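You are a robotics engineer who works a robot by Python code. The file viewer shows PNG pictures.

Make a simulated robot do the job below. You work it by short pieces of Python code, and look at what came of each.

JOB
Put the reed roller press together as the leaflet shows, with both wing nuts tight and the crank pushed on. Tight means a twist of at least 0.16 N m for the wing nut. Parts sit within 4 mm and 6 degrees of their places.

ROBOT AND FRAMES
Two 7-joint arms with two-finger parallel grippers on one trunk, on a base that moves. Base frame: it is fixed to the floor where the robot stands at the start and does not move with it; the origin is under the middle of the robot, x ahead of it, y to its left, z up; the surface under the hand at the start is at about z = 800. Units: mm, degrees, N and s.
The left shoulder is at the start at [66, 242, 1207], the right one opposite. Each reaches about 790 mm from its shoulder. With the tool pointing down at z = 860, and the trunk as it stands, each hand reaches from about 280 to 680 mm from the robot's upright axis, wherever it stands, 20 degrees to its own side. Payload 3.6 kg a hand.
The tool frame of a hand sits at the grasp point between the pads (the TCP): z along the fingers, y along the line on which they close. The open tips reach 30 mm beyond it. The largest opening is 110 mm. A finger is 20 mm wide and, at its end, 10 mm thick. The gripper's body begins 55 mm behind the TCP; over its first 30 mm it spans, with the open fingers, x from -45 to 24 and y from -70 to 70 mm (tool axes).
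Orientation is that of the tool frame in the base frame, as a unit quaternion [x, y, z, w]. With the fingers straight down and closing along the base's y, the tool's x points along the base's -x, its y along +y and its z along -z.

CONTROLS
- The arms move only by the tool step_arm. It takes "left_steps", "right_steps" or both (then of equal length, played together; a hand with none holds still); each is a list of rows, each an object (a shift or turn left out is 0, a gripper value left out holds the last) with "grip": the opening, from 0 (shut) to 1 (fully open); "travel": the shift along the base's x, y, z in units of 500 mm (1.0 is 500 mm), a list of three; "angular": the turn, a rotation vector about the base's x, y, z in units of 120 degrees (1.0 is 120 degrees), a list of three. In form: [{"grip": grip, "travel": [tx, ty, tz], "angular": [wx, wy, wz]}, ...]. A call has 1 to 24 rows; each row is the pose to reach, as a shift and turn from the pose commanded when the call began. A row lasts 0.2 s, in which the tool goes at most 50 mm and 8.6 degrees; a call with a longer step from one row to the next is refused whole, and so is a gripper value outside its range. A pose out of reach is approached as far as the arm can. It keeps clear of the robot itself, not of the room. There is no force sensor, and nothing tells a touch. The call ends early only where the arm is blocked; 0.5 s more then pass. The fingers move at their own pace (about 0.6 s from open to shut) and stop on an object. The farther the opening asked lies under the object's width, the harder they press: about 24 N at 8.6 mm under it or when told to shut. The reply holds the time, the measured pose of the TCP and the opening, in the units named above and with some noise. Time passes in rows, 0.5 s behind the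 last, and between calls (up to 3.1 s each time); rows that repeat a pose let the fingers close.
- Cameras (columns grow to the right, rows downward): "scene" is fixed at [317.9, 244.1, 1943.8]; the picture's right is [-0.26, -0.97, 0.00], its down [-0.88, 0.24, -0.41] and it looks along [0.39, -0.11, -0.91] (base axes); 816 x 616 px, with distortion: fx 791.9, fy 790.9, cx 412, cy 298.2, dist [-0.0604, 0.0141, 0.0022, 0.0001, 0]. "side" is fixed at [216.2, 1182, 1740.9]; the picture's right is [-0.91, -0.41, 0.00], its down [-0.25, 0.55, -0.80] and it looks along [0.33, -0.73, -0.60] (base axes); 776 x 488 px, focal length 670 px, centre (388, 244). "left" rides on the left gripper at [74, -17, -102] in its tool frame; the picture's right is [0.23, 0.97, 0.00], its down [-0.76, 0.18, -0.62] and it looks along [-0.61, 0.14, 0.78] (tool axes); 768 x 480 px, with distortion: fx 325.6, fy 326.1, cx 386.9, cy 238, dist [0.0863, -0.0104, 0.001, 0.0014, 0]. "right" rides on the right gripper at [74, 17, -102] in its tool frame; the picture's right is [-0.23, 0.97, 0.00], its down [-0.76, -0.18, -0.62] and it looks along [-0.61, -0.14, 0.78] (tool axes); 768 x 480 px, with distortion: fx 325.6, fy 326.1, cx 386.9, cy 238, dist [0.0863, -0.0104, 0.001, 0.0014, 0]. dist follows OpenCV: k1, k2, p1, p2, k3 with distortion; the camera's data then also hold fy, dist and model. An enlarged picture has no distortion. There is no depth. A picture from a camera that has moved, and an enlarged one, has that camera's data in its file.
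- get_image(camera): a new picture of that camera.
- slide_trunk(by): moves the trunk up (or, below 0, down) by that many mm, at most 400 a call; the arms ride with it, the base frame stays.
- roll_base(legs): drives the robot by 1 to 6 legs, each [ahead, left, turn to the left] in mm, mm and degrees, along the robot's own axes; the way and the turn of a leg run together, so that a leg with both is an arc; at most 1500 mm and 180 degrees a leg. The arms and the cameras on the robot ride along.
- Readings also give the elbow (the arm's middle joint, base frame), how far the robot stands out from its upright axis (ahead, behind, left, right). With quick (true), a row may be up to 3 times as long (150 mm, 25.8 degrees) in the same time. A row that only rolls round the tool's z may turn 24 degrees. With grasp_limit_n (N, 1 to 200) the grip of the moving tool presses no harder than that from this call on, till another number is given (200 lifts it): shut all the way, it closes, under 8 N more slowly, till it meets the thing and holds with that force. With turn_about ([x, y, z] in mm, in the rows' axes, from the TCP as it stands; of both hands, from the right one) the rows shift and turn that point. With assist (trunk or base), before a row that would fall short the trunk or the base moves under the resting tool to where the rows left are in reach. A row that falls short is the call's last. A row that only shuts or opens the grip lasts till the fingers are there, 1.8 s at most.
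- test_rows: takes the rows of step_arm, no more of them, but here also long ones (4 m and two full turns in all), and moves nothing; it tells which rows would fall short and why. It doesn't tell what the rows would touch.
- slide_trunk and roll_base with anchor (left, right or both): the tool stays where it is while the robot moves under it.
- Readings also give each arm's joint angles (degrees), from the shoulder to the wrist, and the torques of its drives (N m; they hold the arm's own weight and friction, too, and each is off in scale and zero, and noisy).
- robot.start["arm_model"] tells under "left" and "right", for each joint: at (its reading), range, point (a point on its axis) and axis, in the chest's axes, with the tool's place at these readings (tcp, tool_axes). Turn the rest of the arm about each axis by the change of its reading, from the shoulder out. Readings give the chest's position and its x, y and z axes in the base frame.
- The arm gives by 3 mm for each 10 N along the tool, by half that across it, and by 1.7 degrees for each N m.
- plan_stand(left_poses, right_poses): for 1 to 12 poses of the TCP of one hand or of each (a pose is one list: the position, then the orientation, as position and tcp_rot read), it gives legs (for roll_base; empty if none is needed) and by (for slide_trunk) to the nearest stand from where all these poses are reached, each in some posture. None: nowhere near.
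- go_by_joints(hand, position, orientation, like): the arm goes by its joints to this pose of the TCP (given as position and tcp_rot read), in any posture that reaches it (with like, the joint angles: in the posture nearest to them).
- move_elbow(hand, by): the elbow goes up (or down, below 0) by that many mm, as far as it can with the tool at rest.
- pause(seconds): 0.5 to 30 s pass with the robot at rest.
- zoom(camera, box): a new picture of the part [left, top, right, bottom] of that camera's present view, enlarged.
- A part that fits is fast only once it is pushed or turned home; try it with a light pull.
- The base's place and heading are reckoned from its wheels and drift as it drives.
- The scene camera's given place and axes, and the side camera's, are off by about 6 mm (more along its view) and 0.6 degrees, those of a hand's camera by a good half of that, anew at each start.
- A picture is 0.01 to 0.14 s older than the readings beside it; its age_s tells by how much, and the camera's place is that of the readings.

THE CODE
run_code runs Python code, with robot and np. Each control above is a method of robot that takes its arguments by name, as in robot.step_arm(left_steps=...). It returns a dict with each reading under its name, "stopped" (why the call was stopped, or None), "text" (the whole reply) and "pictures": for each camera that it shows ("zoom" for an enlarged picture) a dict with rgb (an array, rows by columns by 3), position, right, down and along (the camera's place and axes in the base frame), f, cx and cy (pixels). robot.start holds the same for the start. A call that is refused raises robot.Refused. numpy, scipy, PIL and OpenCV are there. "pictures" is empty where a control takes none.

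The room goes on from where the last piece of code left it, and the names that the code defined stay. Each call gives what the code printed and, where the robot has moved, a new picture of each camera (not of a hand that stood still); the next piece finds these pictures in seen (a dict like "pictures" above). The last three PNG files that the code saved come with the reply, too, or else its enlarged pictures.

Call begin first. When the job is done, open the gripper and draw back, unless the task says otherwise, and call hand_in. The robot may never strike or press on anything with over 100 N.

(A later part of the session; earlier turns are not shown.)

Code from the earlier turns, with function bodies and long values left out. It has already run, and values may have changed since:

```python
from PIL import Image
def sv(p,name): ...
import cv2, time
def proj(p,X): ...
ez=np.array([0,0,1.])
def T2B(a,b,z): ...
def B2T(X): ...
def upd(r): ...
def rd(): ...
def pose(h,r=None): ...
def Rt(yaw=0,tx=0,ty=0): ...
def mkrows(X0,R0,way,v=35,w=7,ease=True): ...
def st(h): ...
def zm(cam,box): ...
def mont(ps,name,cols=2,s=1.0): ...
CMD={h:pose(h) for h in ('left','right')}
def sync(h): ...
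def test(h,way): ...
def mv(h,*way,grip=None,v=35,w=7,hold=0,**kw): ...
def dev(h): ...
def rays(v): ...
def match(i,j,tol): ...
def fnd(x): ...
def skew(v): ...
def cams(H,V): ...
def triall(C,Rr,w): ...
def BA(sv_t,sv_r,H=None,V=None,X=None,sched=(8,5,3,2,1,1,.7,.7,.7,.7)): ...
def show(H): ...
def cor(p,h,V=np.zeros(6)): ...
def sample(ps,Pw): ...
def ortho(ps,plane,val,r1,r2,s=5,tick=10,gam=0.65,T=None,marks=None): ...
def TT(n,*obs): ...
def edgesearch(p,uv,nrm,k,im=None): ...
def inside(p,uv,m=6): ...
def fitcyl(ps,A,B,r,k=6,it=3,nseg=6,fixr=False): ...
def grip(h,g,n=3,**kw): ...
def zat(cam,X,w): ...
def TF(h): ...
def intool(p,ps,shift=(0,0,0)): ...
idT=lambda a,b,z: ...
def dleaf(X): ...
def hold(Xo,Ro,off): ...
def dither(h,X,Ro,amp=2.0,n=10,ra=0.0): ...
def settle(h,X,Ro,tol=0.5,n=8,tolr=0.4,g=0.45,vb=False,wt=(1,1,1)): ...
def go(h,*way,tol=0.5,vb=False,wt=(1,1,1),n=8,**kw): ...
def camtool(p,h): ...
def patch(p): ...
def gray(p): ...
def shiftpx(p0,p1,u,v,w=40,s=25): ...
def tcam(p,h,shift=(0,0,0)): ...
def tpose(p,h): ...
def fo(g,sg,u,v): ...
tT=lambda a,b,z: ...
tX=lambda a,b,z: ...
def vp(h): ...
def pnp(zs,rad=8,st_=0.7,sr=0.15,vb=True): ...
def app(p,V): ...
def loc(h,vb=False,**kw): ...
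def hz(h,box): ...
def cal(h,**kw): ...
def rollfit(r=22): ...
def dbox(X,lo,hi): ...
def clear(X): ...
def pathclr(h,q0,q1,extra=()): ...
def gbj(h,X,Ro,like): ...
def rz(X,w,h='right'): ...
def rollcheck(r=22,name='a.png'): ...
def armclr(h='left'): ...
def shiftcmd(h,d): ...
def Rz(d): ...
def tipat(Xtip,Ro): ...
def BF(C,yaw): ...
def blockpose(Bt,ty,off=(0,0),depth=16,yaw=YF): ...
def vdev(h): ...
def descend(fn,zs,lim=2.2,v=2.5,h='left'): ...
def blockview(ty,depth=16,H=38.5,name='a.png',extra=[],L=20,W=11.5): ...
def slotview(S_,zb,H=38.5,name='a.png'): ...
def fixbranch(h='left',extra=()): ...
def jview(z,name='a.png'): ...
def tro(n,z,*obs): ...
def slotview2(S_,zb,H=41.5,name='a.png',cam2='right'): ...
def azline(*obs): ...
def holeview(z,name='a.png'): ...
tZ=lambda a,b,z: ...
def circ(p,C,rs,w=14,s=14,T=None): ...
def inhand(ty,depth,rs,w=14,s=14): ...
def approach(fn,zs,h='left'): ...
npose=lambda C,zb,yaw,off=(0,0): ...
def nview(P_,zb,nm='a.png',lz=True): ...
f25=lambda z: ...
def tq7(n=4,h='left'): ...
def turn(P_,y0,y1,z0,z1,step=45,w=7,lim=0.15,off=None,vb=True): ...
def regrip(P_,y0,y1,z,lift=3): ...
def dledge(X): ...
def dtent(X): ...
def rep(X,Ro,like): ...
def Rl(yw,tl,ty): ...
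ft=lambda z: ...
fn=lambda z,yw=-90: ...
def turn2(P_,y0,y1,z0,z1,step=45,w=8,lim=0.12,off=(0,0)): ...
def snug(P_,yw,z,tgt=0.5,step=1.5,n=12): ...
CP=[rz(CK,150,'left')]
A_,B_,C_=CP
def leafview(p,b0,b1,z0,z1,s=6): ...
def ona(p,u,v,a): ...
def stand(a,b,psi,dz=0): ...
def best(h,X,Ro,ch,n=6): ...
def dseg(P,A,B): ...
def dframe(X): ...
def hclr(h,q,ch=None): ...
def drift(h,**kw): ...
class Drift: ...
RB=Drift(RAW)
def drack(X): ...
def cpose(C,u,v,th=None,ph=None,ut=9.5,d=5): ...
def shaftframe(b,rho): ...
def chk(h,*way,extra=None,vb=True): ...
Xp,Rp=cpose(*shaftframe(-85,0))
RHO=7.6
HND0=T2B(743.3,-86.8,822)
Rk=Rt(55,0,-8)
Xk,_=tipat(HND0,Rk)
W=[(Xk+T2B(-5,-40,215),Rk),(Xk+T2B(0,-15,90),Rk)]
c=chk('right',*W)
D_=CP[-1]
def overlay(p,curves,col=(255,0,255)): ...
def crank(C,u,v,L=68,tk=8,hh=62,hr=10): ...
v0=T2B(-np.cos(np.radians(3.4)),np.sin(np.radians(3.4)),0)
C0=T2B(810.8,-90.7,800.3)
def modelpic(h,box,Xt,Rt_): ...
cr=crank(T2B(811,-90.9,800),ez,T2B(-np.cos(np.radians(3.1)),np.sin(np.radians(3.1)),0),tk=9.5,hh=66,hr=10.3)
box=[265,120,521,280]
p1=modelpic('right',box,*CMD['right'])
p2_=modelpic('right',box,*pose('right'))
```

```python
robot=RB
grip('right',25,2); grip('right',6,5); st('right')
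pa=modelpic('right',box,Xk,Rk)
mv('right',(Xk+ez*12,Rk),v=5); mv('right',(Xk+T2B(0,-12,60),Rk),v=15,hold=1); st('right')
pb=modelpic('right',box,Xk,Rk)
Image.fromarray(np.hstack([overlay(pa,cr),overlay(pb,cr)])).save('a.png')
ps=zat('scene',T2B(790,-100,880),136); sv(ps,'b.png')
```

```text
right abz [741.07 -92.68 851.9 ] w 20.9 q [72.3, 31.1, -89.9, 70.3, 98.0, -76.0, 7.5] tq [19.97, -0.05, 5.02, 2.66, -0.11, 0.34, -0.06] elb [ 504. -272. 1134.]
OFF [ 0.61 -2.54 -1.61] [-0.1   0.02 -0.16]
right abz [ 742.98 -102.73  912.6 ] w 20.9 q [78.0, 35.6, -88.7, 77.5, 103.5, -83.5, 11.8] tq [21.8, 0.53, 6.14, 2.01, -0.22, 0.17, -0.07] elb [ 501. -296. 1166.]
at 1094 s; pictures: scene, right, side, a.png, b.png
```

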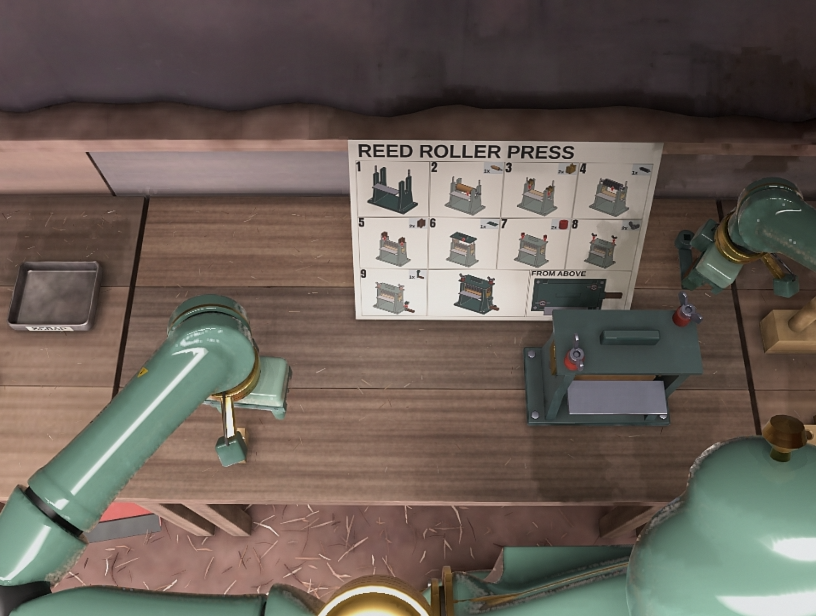

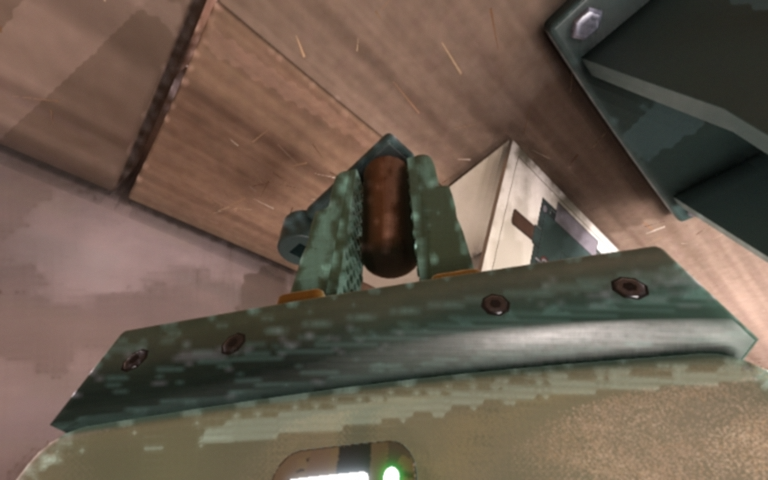

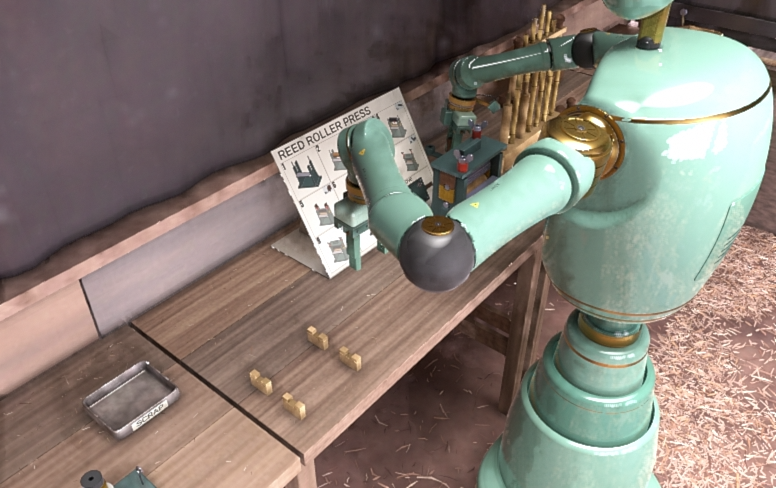

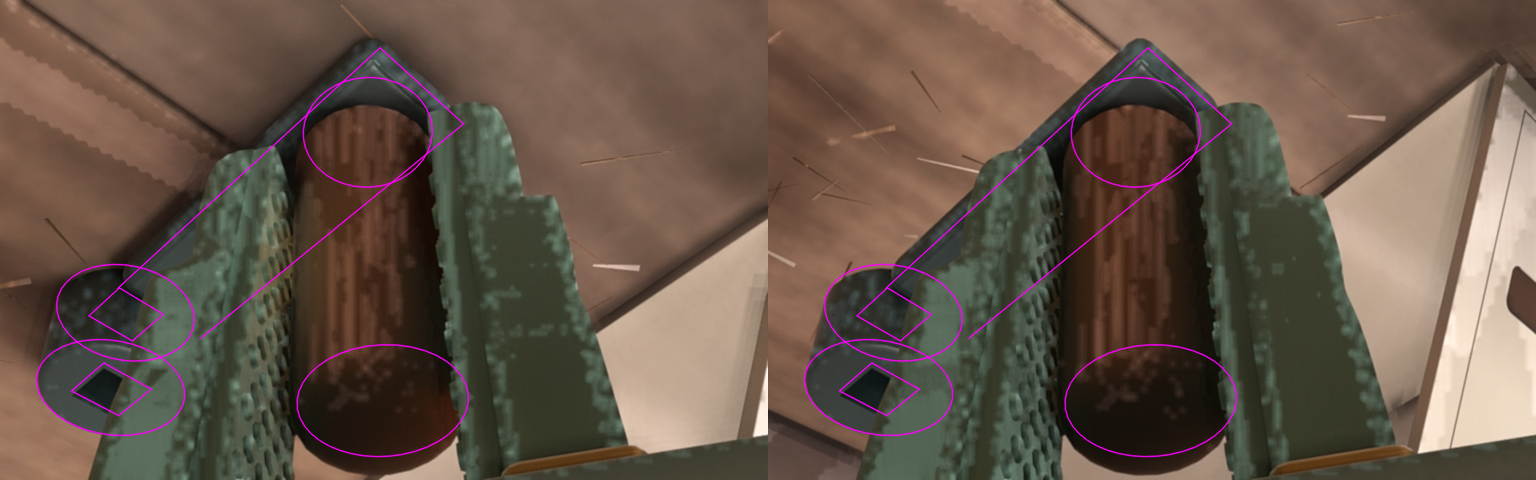

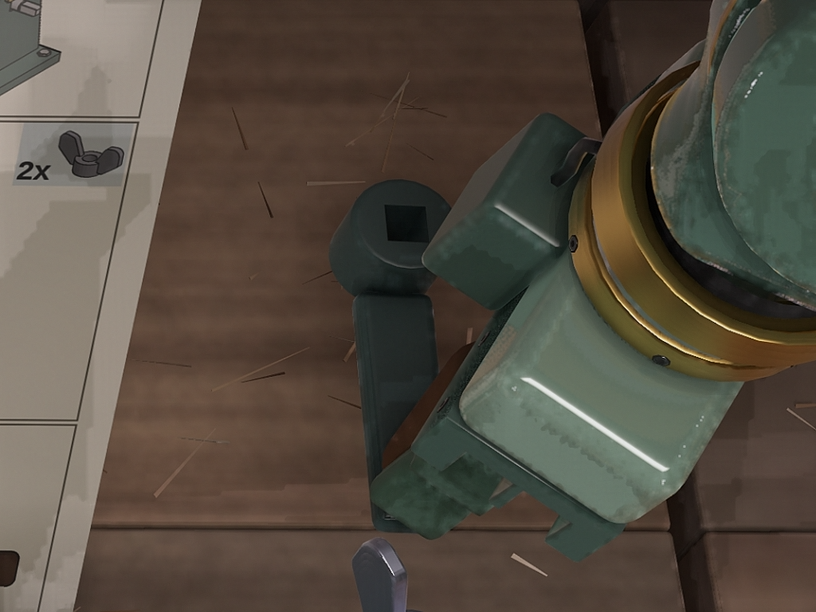

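```python
robot=RB
C0=T2B(811,-90.9,800); rot=161.1; HS=T2B(485,-128,800)
def carried(Cn,ang): 
    Q=Rz(ang); return (Cn+Q.apply(Xk-C0),Q*Rk)
EX=[Rk.inv().apply(P-Xk) for P in (C0+T2B(14,0,0),C0+T2B(0,14,0),C0+T2B(0,-14,0),C0+T2B(0,0,20),C0+T2B(-82,14,0),C0+T2B(-82,-6,0))]
Xs,Rs=carried(HS,rot); print(B2T(Xs))
top=lambda a,b,ang: (T2B(a,b,1068),Rz(ang)*Rk)
W1=[(Xk+T2B(-5,-40,215),Rk),top(560,-160,20)]
W2=[top(555,-165,90),top(552,-160,rot)]
W3=[(Xs+T2B(0,-5,120),Rs),(Xs+ez*15,Rs)]
c=chk('right',*W1,*W2,*W3,extra=EX)
if c>20:
    mv('right',*W1,v=30); mv('right',*W2,w=7); st('right')
    if chk('right',*W3,extra=EX)>20: mv('right',*W3,v=20,hold=1)
    st('right'); print(hclr('right',rd()['right_joint angles']),dev('right')); X,Ro=loc('right',vb=True); print(B2T(X-CMD['right'][0]))
    Image.fromarray(overlay(modelpic('right',box,Xk,Rk),cr)).save('a.png')
```

```text
[ 551.1  -151.35  851.71]
{'rack': (51, 'cam'), 'frame': (28, 'body'), 'leaf': (67, 'body'), 'ledge': (88, 'body'), 'table': (118, 'body'), 'tips': (30, '')} margin 15 err 0.0 [  50.   52.  -71.  113.   98. -112. -122.]
OFF [-1.04 -2.64 -1.1 ] [ 0.32 -0.07 -0.5 ]
right abz [ 552.49 -162.85 1068.1 ] w 20.9 q [84.7, 59.2, -75.3, 124.7, 140.9, -132.5, -101.7] tq [14.09, 1.8, 5.98, 1.56, -0.27, 0.15, -0.09] elb [ 427. -390. 1220.]
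{'rack': (70, 'body'), 'frame': (28, 'body'), 'leaf': (135, 'cam'), 'ledge': (233, 'cam'), 'table': (118, 'body'), 'tips': (39, '')} margin 19 err 0.0 [  52.   52.  -73.  113.   98. -110. -122.]
right abz [ 551.16 -153.78  866.4 ] w 21.0 q [51.9, 52.0, -73.1, 112.8, 97.5, -110.4, -121.5] tq [13.51, 5.77, 5.41, 4.44, -0.11, 0.05, -0.09] elb [ 407. -368. 1105.]
{'rack': (71, 'body'), 'frame': (31, 'body'), 'leaf': (136, 'cam'), 'ledge': (234, 'cam'), 'table': (117, 'body')} (array([ 0.06, -2.43, -0.31]), array([-0.44, -0.04, -0.39]))
loc right 11 [-0.56 -0.58 -0.39] [ 0.1  -0.04 -0.07]
[ 2.   -2.16 -0.87]
at 1107 s; pictures: scene, right, side, a.png
```

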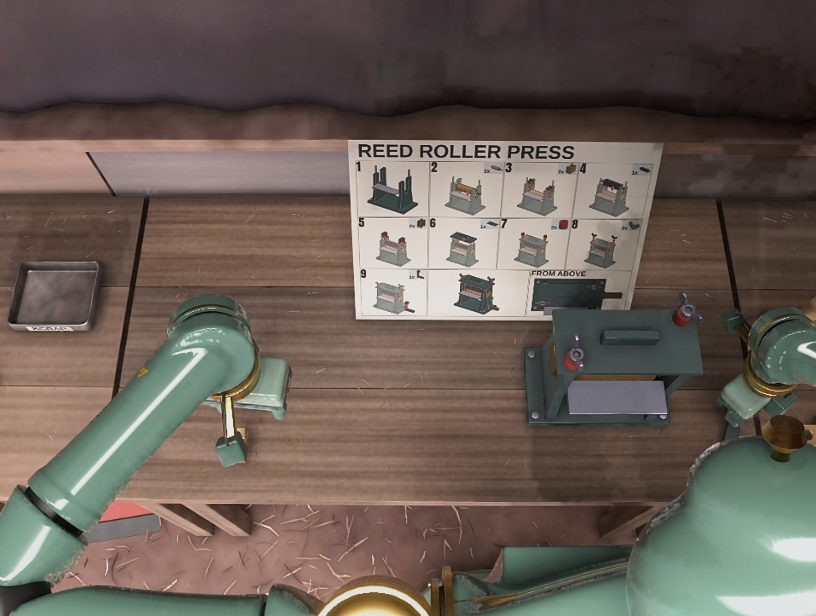

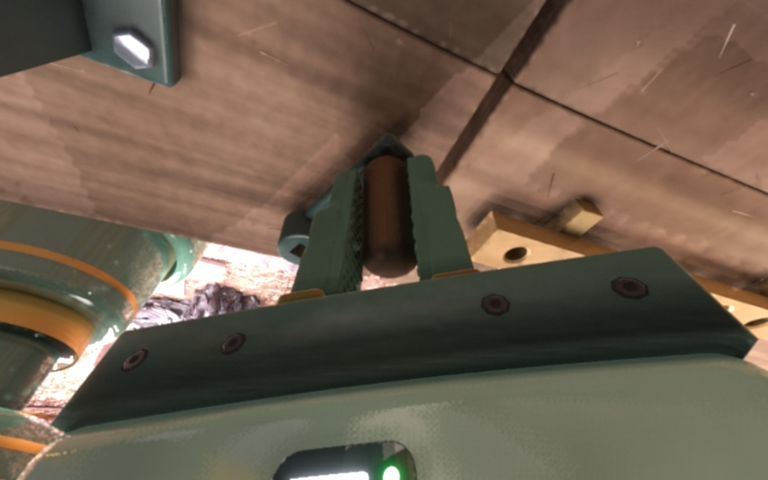

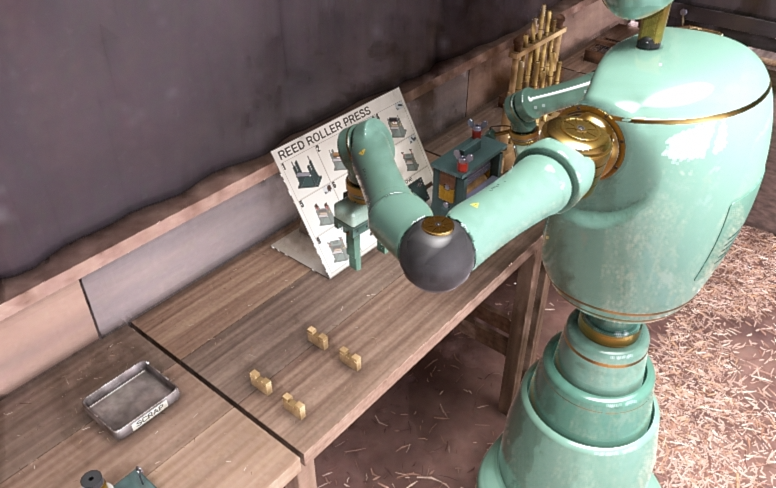

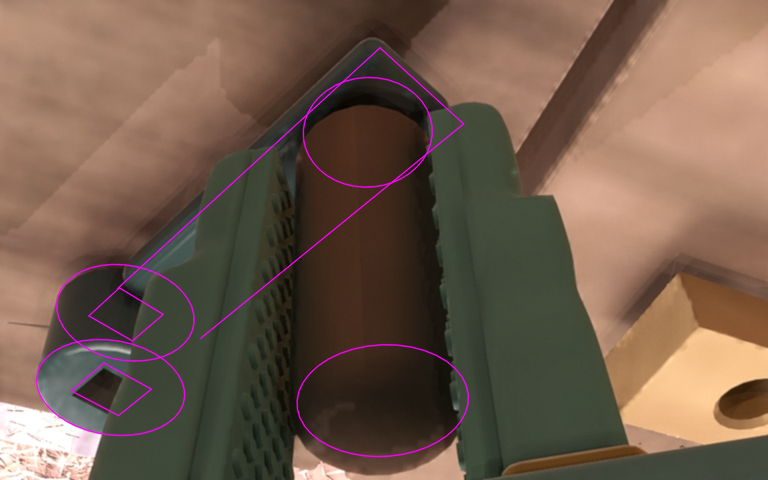

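```python
robot=RB
fs=lambda dz:(Xs+ez*dz,Rs)
descend(fs,[5,2.5,1,-0.5,-2],lim=1.3,v=2.5,h='right')
mv('right',(CMD['right'][0]+ez*0.8,Rs),v=2); grip('right',24,2); grip('right',46,3)
mv('right',(Xs+T2B(0,-3,75),Rs),v=12,hold=1); st('right')
X,Ro=loc('right',vb=True); print(B2T(X-CMD['right'][0]))
vS=Rz(rot).apply(T2B(-np.cos(np.radians(3.1)),np.sin(np.radians(3.1)),0))
Xg,Rg=cpose(HS,ez,vS); bk=-Rg.apply([0,0,1]); print(B2T(Xg),B2T(bk))
for W in ([(Xg+bk*40+ez*50,Rg),(Xg+bk*40,Rg),(Xg,Rg)],):
    chk('right',(Xs+T2B(-20,0,110),Rs),*W); print(test('right',[(Xs+T2B(-20,0,110),Rs)]+W))
```

```text
OFF [ 0.55 -3.85  1.29] [-0.44 -0.04 -0.39]
5 [-0.22 -1.77 -0.14] [ 0.55 -3.85  1.29] [13.47, 4.87, 4.95, 4.81, -0.27, 0.0, -0.03]
OFF [ 0.97 -3.84 -1.71] [-0.44 -0.04 -0.39]
2.5 [ 0.22 -2.8   0.32] [ 0.97 -3.84 -1.71] [13.11, 5.98, 5.22, 5.12, -0.29, 0.05, -0.05]
OFF [ 0.33 -4.54 -1.01] [-0.44 -0.04 -0.39]
1 [-0.38 -4.03 -1.  ] [ 0.33 -4.54 -1.01] [14.26, 4.77, 5.18, 4.58, -0.18, -0.08, -0.08]
-0.5 [-0.21 -2.32  0.43] [ 0.21 -2.6   0.39] [13.49, 4.93, 4.89, 4.48, -0.26, 0.06, -0.06]
OFF [ 0.31 -2.57  1.79] [-0.18  0.21 -0.41]
-2 [-0.21 -2.35  1.85] [ 0.31 -2.57  1.79] [12.32, 4.56, 4.38, 3.84, -0.35, 0.29, -0.05]
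HELD UP
OFF [-0.05 -3.19 -0.31] [-0.19  0.21 -0.53]
right abz [ 551.04 -157.54  926.4 ] w 46.5 q [58.5, 55.4, -71.6, 118.9, 109.4, -118.3, -115.1] tq [13.69, 4.66, 5.15, 3.49, -0.16, -0.1, -0.09] elb [ 407. -377. 1132.]
loc right 14 [-0.34 -1.06 -0.24] [ 0.26 -0.02 -0.09]
[ 1.5  -3.34 -0.34]
[ 470.72 -128.    832.48] [-0.64  0.    0.77]
{'rack': (68, 'body'), 'frame': (31, 'cam'), 'leaf': (178, 'cam'), 'ledge': (245, 'cam'), 'table': (46, 'body'), 'tips': (44, '')} margin 1 err 44.1 [ -32.   22.  -15.  134.    6.  -66. -131.]
right hand would fall short: row 3, 4, 5 (row 3: joint 4 at its end (1 is at the shoulder); short by 24.0 mm and 14.0 degrees; another posture of the arm reaches the last pose; with assist the robot looks for a place from which the rows are in reach)
at 1115 s; pictures: scene, right, side, 2401_zoom.png, 2402_zoom.png, 2403_zoom.png
```

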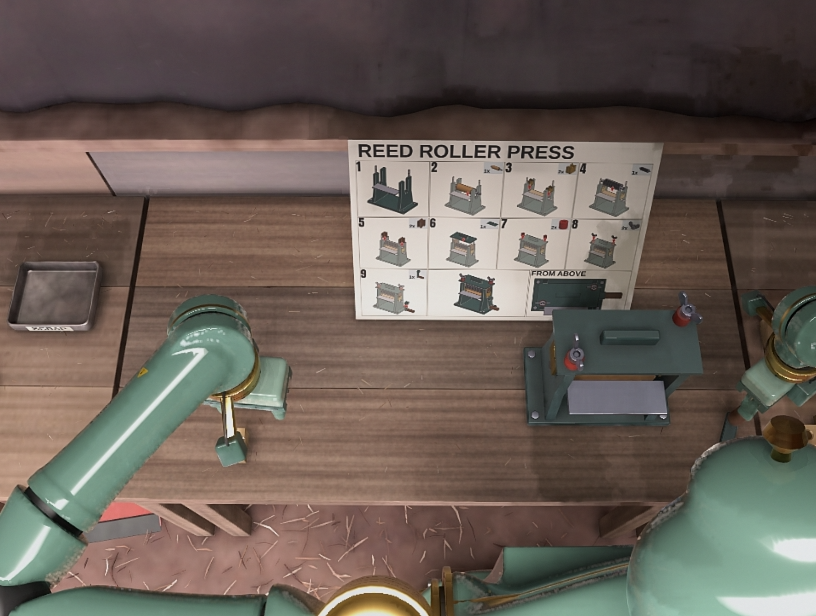

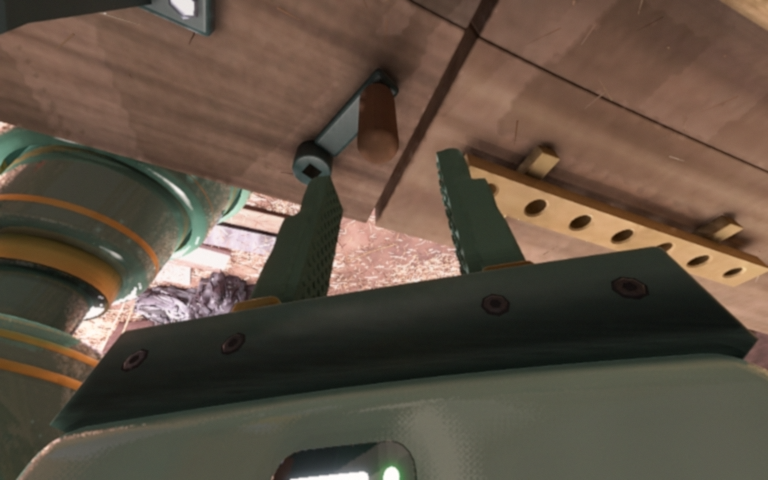

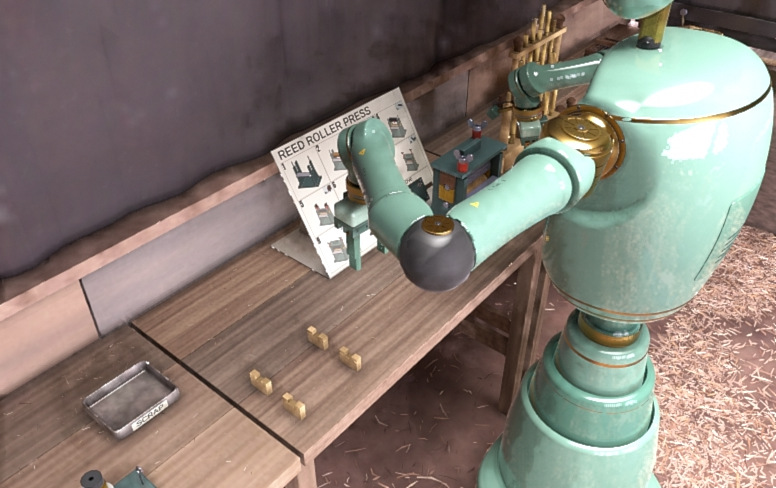

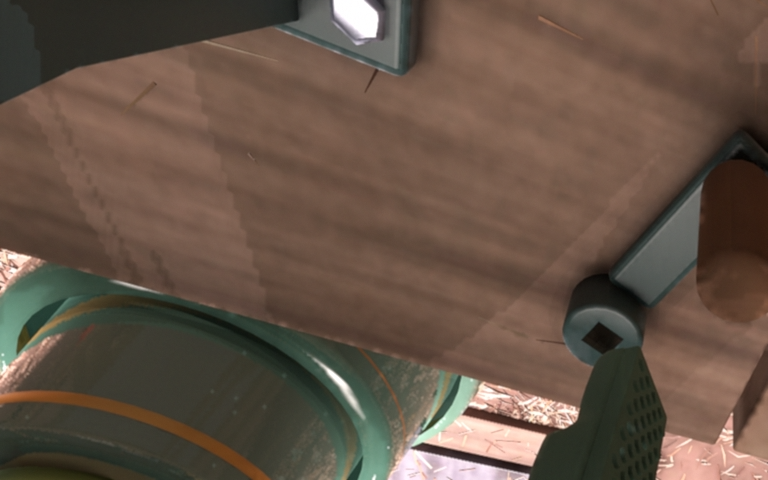

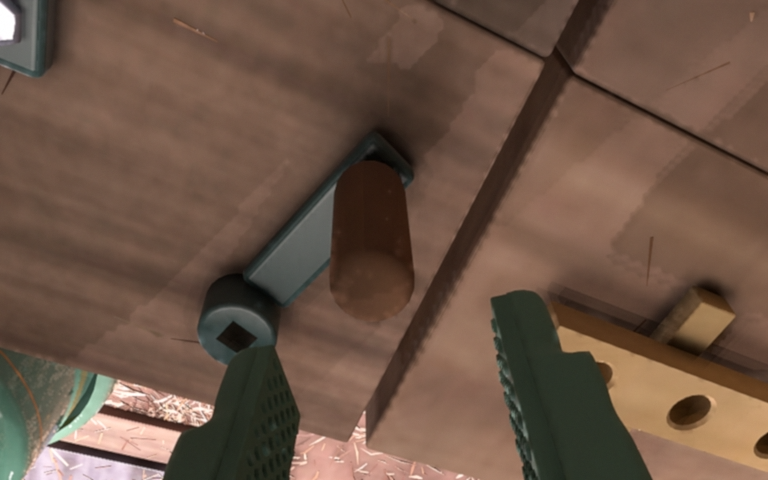

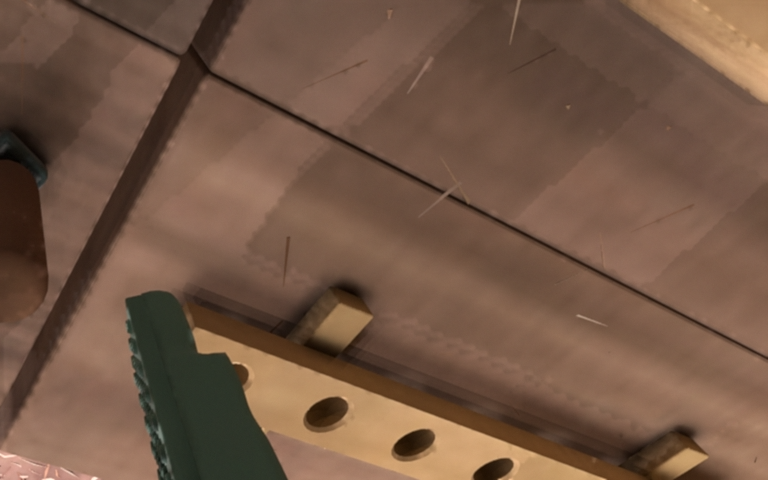

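```python
robot=RB
cal('right'); pc=rz(HS+T2B(25,-10,20),260,'right')
r=upd(robot.slide_trunk(by=130)); print(r['stopped']); upd(robot.pause(seconds=1)); sync('left'); sync('right'); st('right'); st('left')
HS=T2B(486,-131,800); Xg,Rg=cpose(HS,ez,vS); bk=-Rg.apply([0,0,1])
W=[(T2B(490,-140,960),Rt(195,0,15)),(Xg+bk*35+ez*15,Rg),(Xg,Rg)]
chk('right',*W); print(test('right',W))
Image.fromarray(overlay(pc,crank(HS,ez,vS,tk=9.5,hh=66,hr=10.3))).save('a.png')
```

```text
cal 18 [ 1.7  -3.34 -0.11] [-0.05 -0.02 -0.48]
None
right abz [ 552.01 -157.28 1057.1 ] w 46.5 q [61.6, 53.6, -77.9, 113.6, 109.8, -114.1, -119.1] tq [14.69, 4.03, 5.42, 3.3, -0.23, -0.03, -0.06] elb [ 406. -372. 1278.]
left abz [ 505.45  503.54 1182.5 ] w 55.5 q [73.4, 87.9, -72.2, 125.5, 124.3, -109.1, 67.1] tq [7.98, 3.61, 5.57, -1.01, 0.15, -0.02, -0.21] elb [ 257.  658. 1374.]
{'rack': (66, 'body'), 'frame': (68, 'body'), 'leaf': (233, 'cam'), 'ledge': (278, 'cam'), 'table': (46, 'body'), 'tips': (45, '')} margin 18 err 0.0 [ 12.  47. -79. 103.  -9. -65. -64.]
every row is in reach
at 1118 s; pictures: scene, right, left, side, a.png
```

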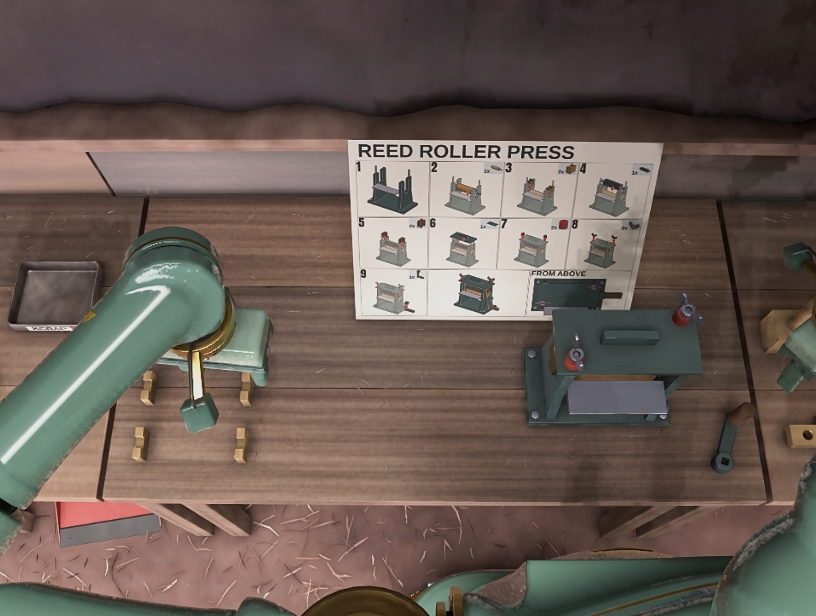

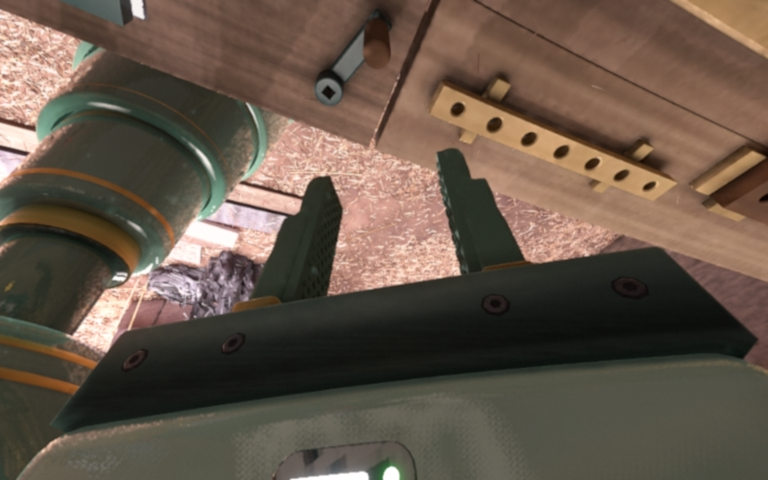

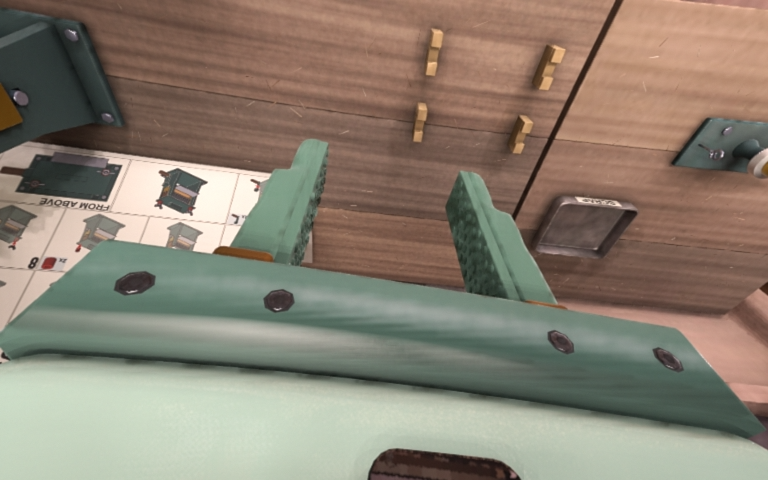

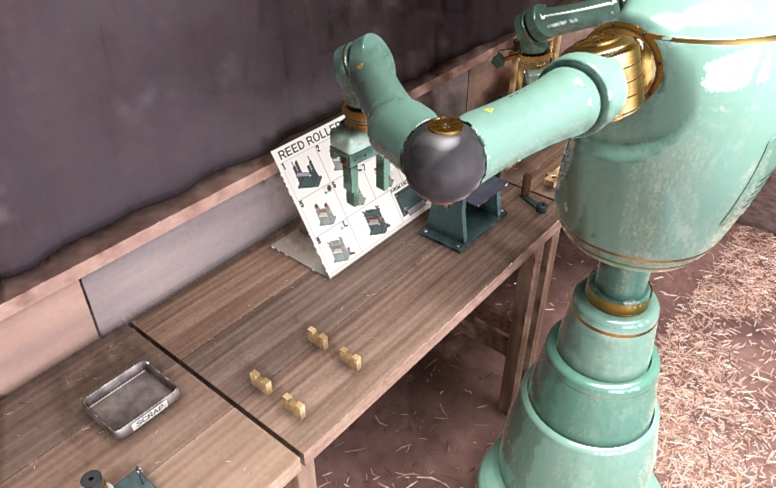

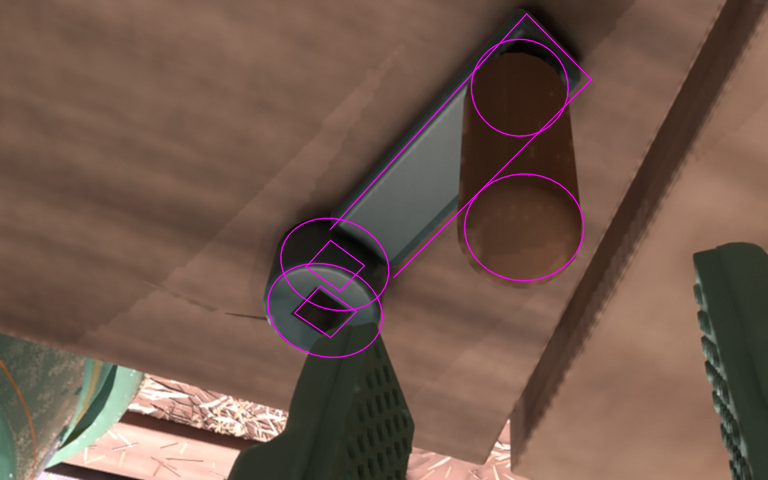

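```python
robot=RB
grip('right',44,2)
mv('right',*W[:2],v=20,w=6,hold=1); st('right'); print(dev('right'),vdev('right'))
cal('right'); mv('right',(Xg+bk*22+ez*4,Rg),v=6,hold=1); X,Ro=loc('right',vb=True); print(B2T(X-CMD['right'][0]),dev('right'))
pc=rz(HS+ez*20,140,'right'); ps=zat('scene',HS+ez*20,136)
i1=ortho(pc,'z',819.6,(-131-22,-131+22),(486-20,486+34),12,2,gam=.7,marks=[(-131,486,13.5)])
Image.fromarray(i1).save('a.png'); mont([dict(rgb=overlay(pc,crank(HS,ez,vS,tk=9.5,hh=66,hr=10.3))),ps],'b.png'); print(B2T(pc['position']))
```

```text
right abz [ 449.96 -131.2   872.6 ] w 44.0 q [8.2, 52.4, -77.3, 114.4, -7.3, -71.6, -64.8] tq [4.57, 7.83, 1.97, 6.41, -0.83, -0.2, -0.09] elb [ 251. -366. 1167.]
(array([ 0.74, -0.2 , -1.69]), array([-0.26, -0.42, -0.03])) [-0.77 -0.15 -1.2 ]
cal 29 [ 1.26 -0.13 -1.33] [-0.17 -0.52  0.14]
loc right 25 [ 0.41 -0.28  0.53] [ 0.07  0.01 -0.04]
[0.15 0.44 0.3 ] (array([-0.53, -0.35,  1.37]), array([-0.27,  0.21,  0.12]))
[ 447.03 -146.06  978.18]
at 1124 s; pictures: scene, right, side, a.png, b.png
```

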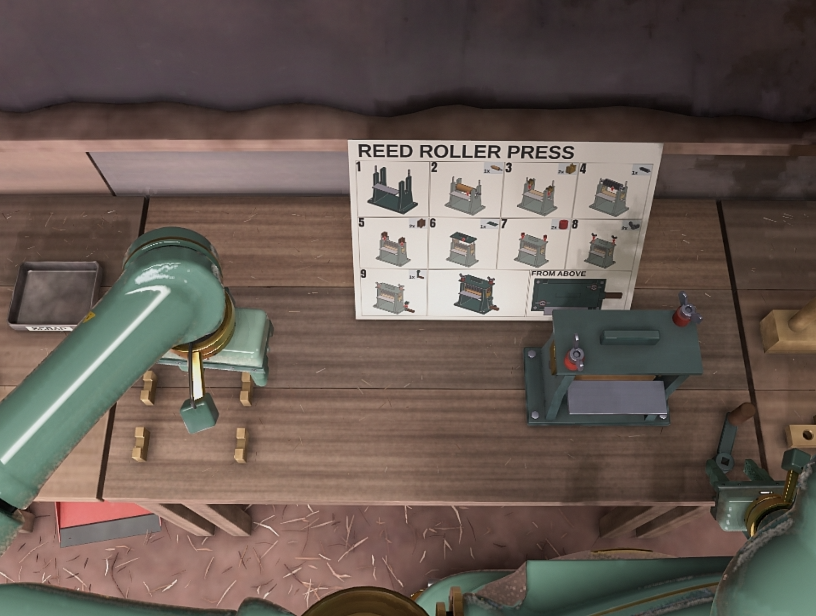

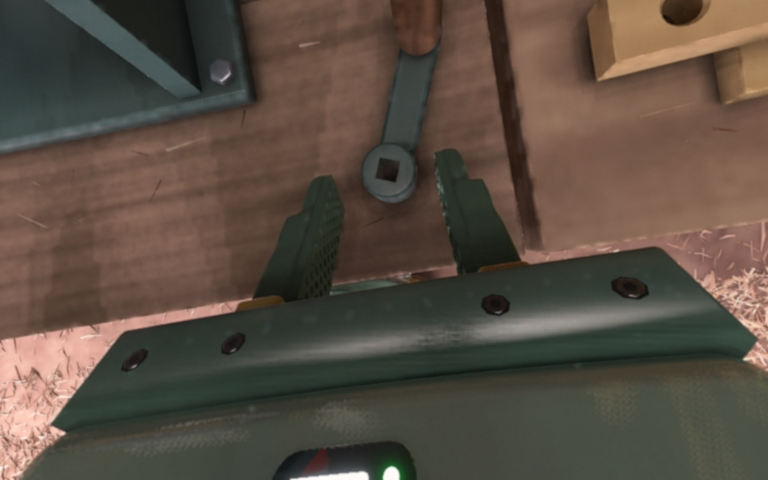

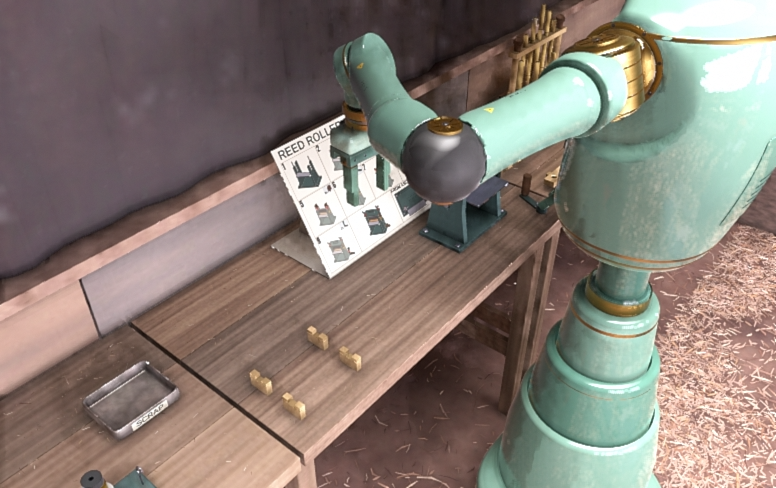

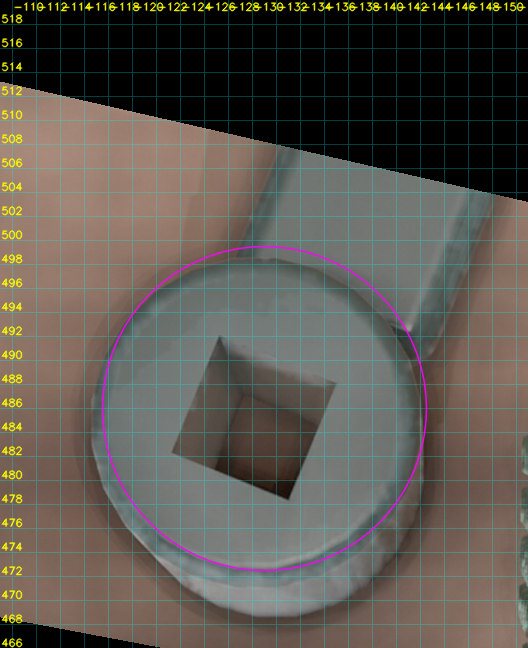

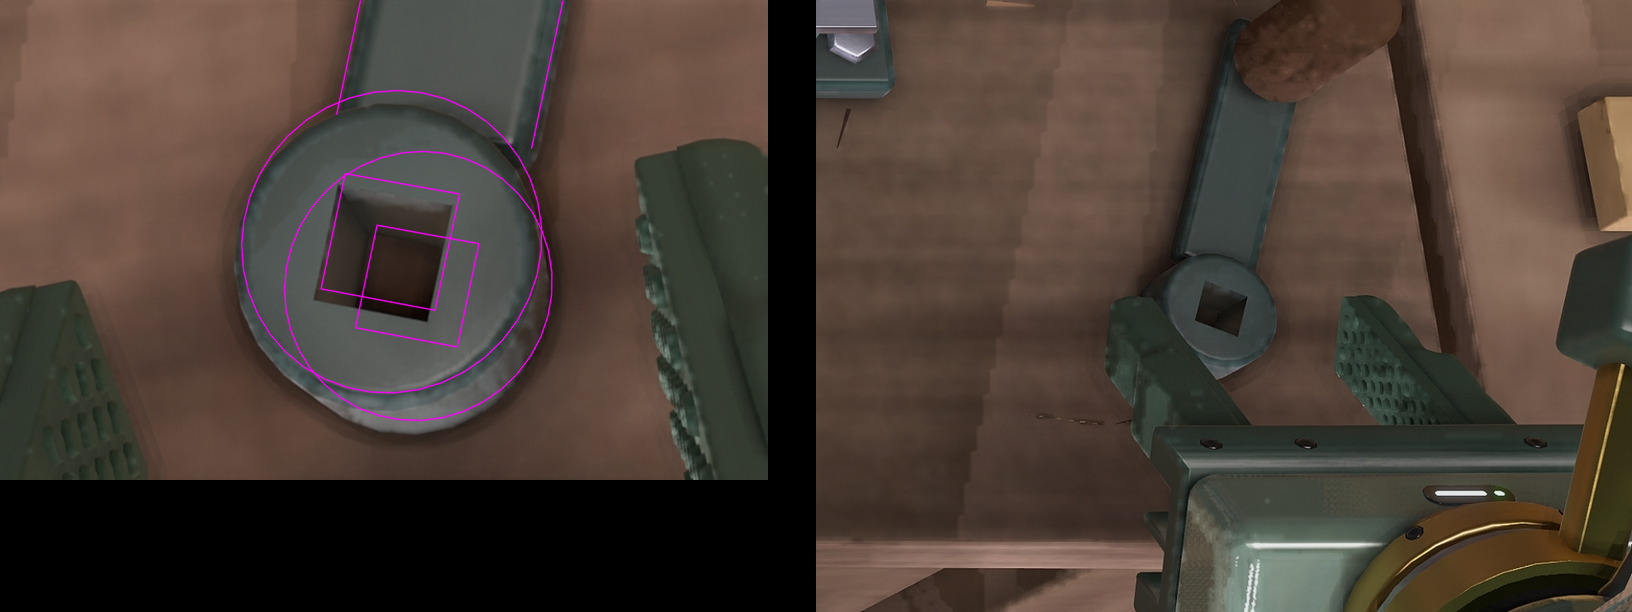

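```python
robot=RB
HS=T2B(485.2,-130.2,800); Xg,Rg=cpose(HS,ez,vS); shiftcmd('right',(0.1,0.3,0.3))
mv('right',(Xg+ez*3,Rg),v=5); mv('right',(Xg,Rg),v=2,hold=1); X,Ro=loc('right',vb=True); print(B2T(X-Xg),dev('right'))
hb=[310,130,470,230]
crS=crank(HS,ez,vS,tk=9.5,hh=66,hr=10.3)
q0=modelpic('right',hb,Xg,Rg); Image.fromarray(overlay(q0,crS)).save('a.png'); print(rd()['right_joint torques'])
```

```text
loc right 12 [-0.82 -0.44 -0.07] [ 0.1  -0.07 -0.03]
[-0.43 -0.37  0.84] (array([-0.17,  0.31,  1.22]), array([-0.27,  0.21,  0.12]))
[5.59, 7.23, 1.97, 6.1, -0.91, -0.18, -0.05]
at 1127 s; pictures: scene, right, side, a.png
```

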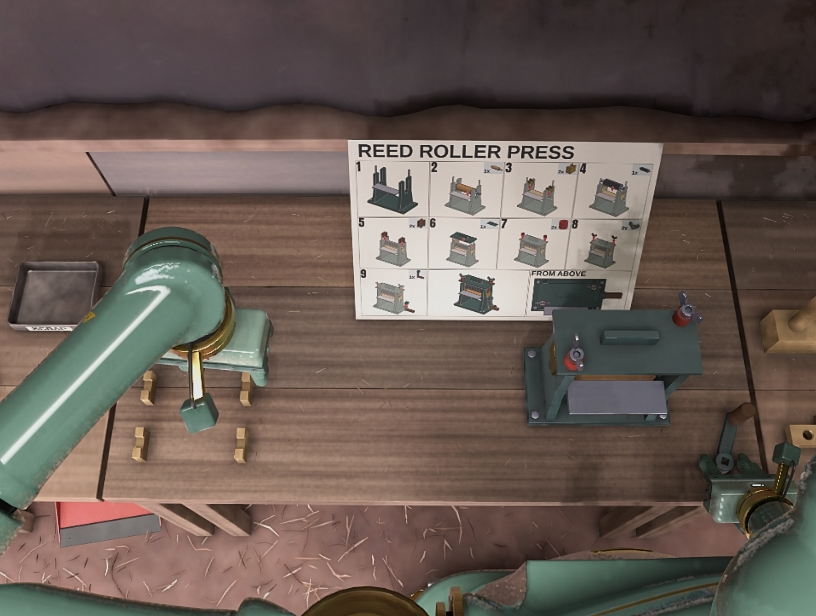

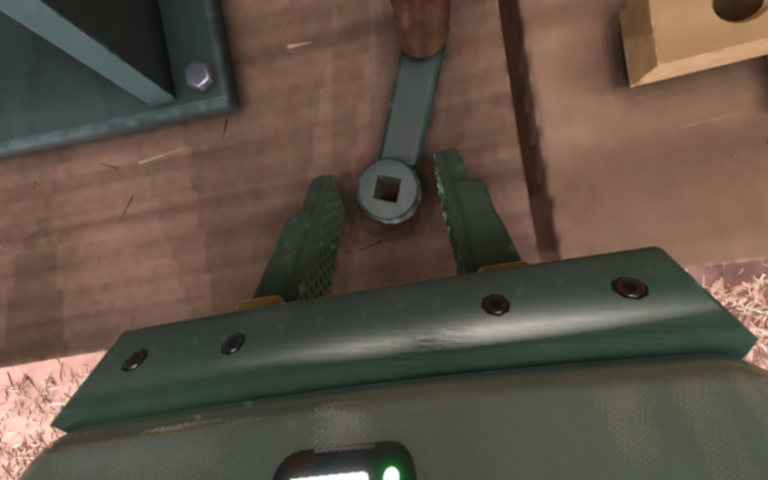

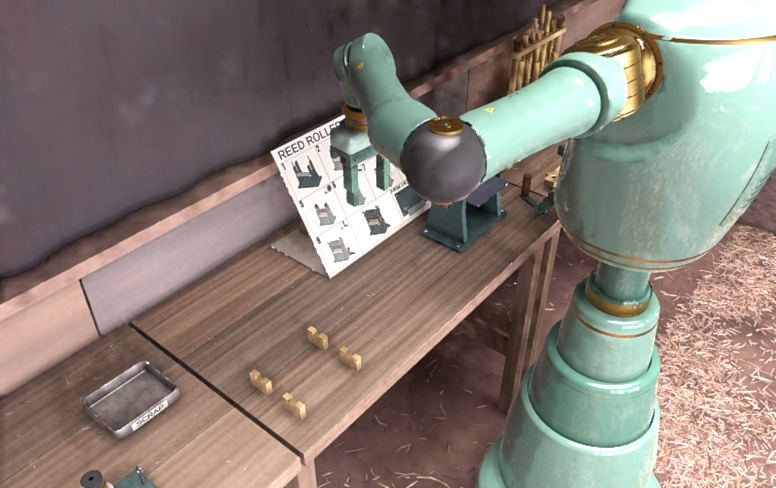

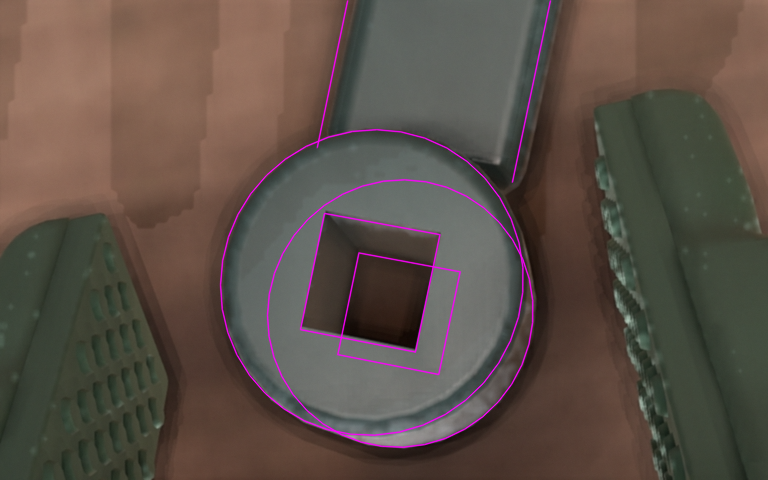

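```python
robot=RB
EX2=[Rg.inv().apply(P-Xg) for P in (HS+vS*82,HS+vS*80+ez*66,HS+vS*57+ez*66,HS-vS*14,HS+vS*40)]
Cp,uS,vP=shaftframe(-85,RHO)
WA=[(Xg+T2B(10,0,70),Rg),cpose(Cp+T2B(-70,-30,35),uS,vP)]
WB=[cpose(Cp+T2B(0,-10,0),uS,vP)]
c=chk('right',*WA,*WB,extra=EX2); print(test('right',WA+WB))
print('lowest',min((X+Ro.apply(EX2))[:,2].min() for X,Ro in mkrows(*WA[0],WA[1:]+WB,10,5,False)))
mv('right',(Xg-ez*0.8,Rg),v=2); grip('right',31,2); grip('right',10,5); st('right')
q1=modelpic('right',hb,Xg,Rg); w1=modelpic('right',[250,0,570,200],Xg,Rg)
mv('right',(Xg+ez*12,Rg),v=5)
q2=modelpic('right',hb,Xg,Rg); w2=modelpic('right',[250,0,570,200],Xg,Rg); st('right')
mont([dict(rgb=overlay(p,crS)) for p in (q1,q2,w1,w2)],'a.png')
```

```text
{'rack': (23, 'body'), 'frame': (55, 'body'), 'leaf': (183, 'body'), 'ledge': (235, 'body'), 'table': (69, 'body'), 'tips': (28, '')} margin 24 err 0.0 [ 28.  48. -58.  76. 132. -53. -97.]
every row is in reach
lowest 818.4203256993735
right abz [ 468.45 -130.21  832.4 ] w 27.4 q [10.6, 47.5, -78.0, 103.2, -9.7, -64.1, -64.9] tq [4.79, 5.88, 1.96, 6.36, -0.79, -0.15, -0.04] elb [ 259. -350. 1149.]
right abz [ 469.68 -130.18  845.4 ] w 27.4 q [10.7, 49.0, -77.5, 106.6, -7.5, -65.8, -66.0] tq [6.06, 6.5, 2.31, 6.32, -1.13, -0.36, -0.08] elb [ 260. -357. 1152.]
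at 1131 s; pictures: scene, right, side, a.png
```

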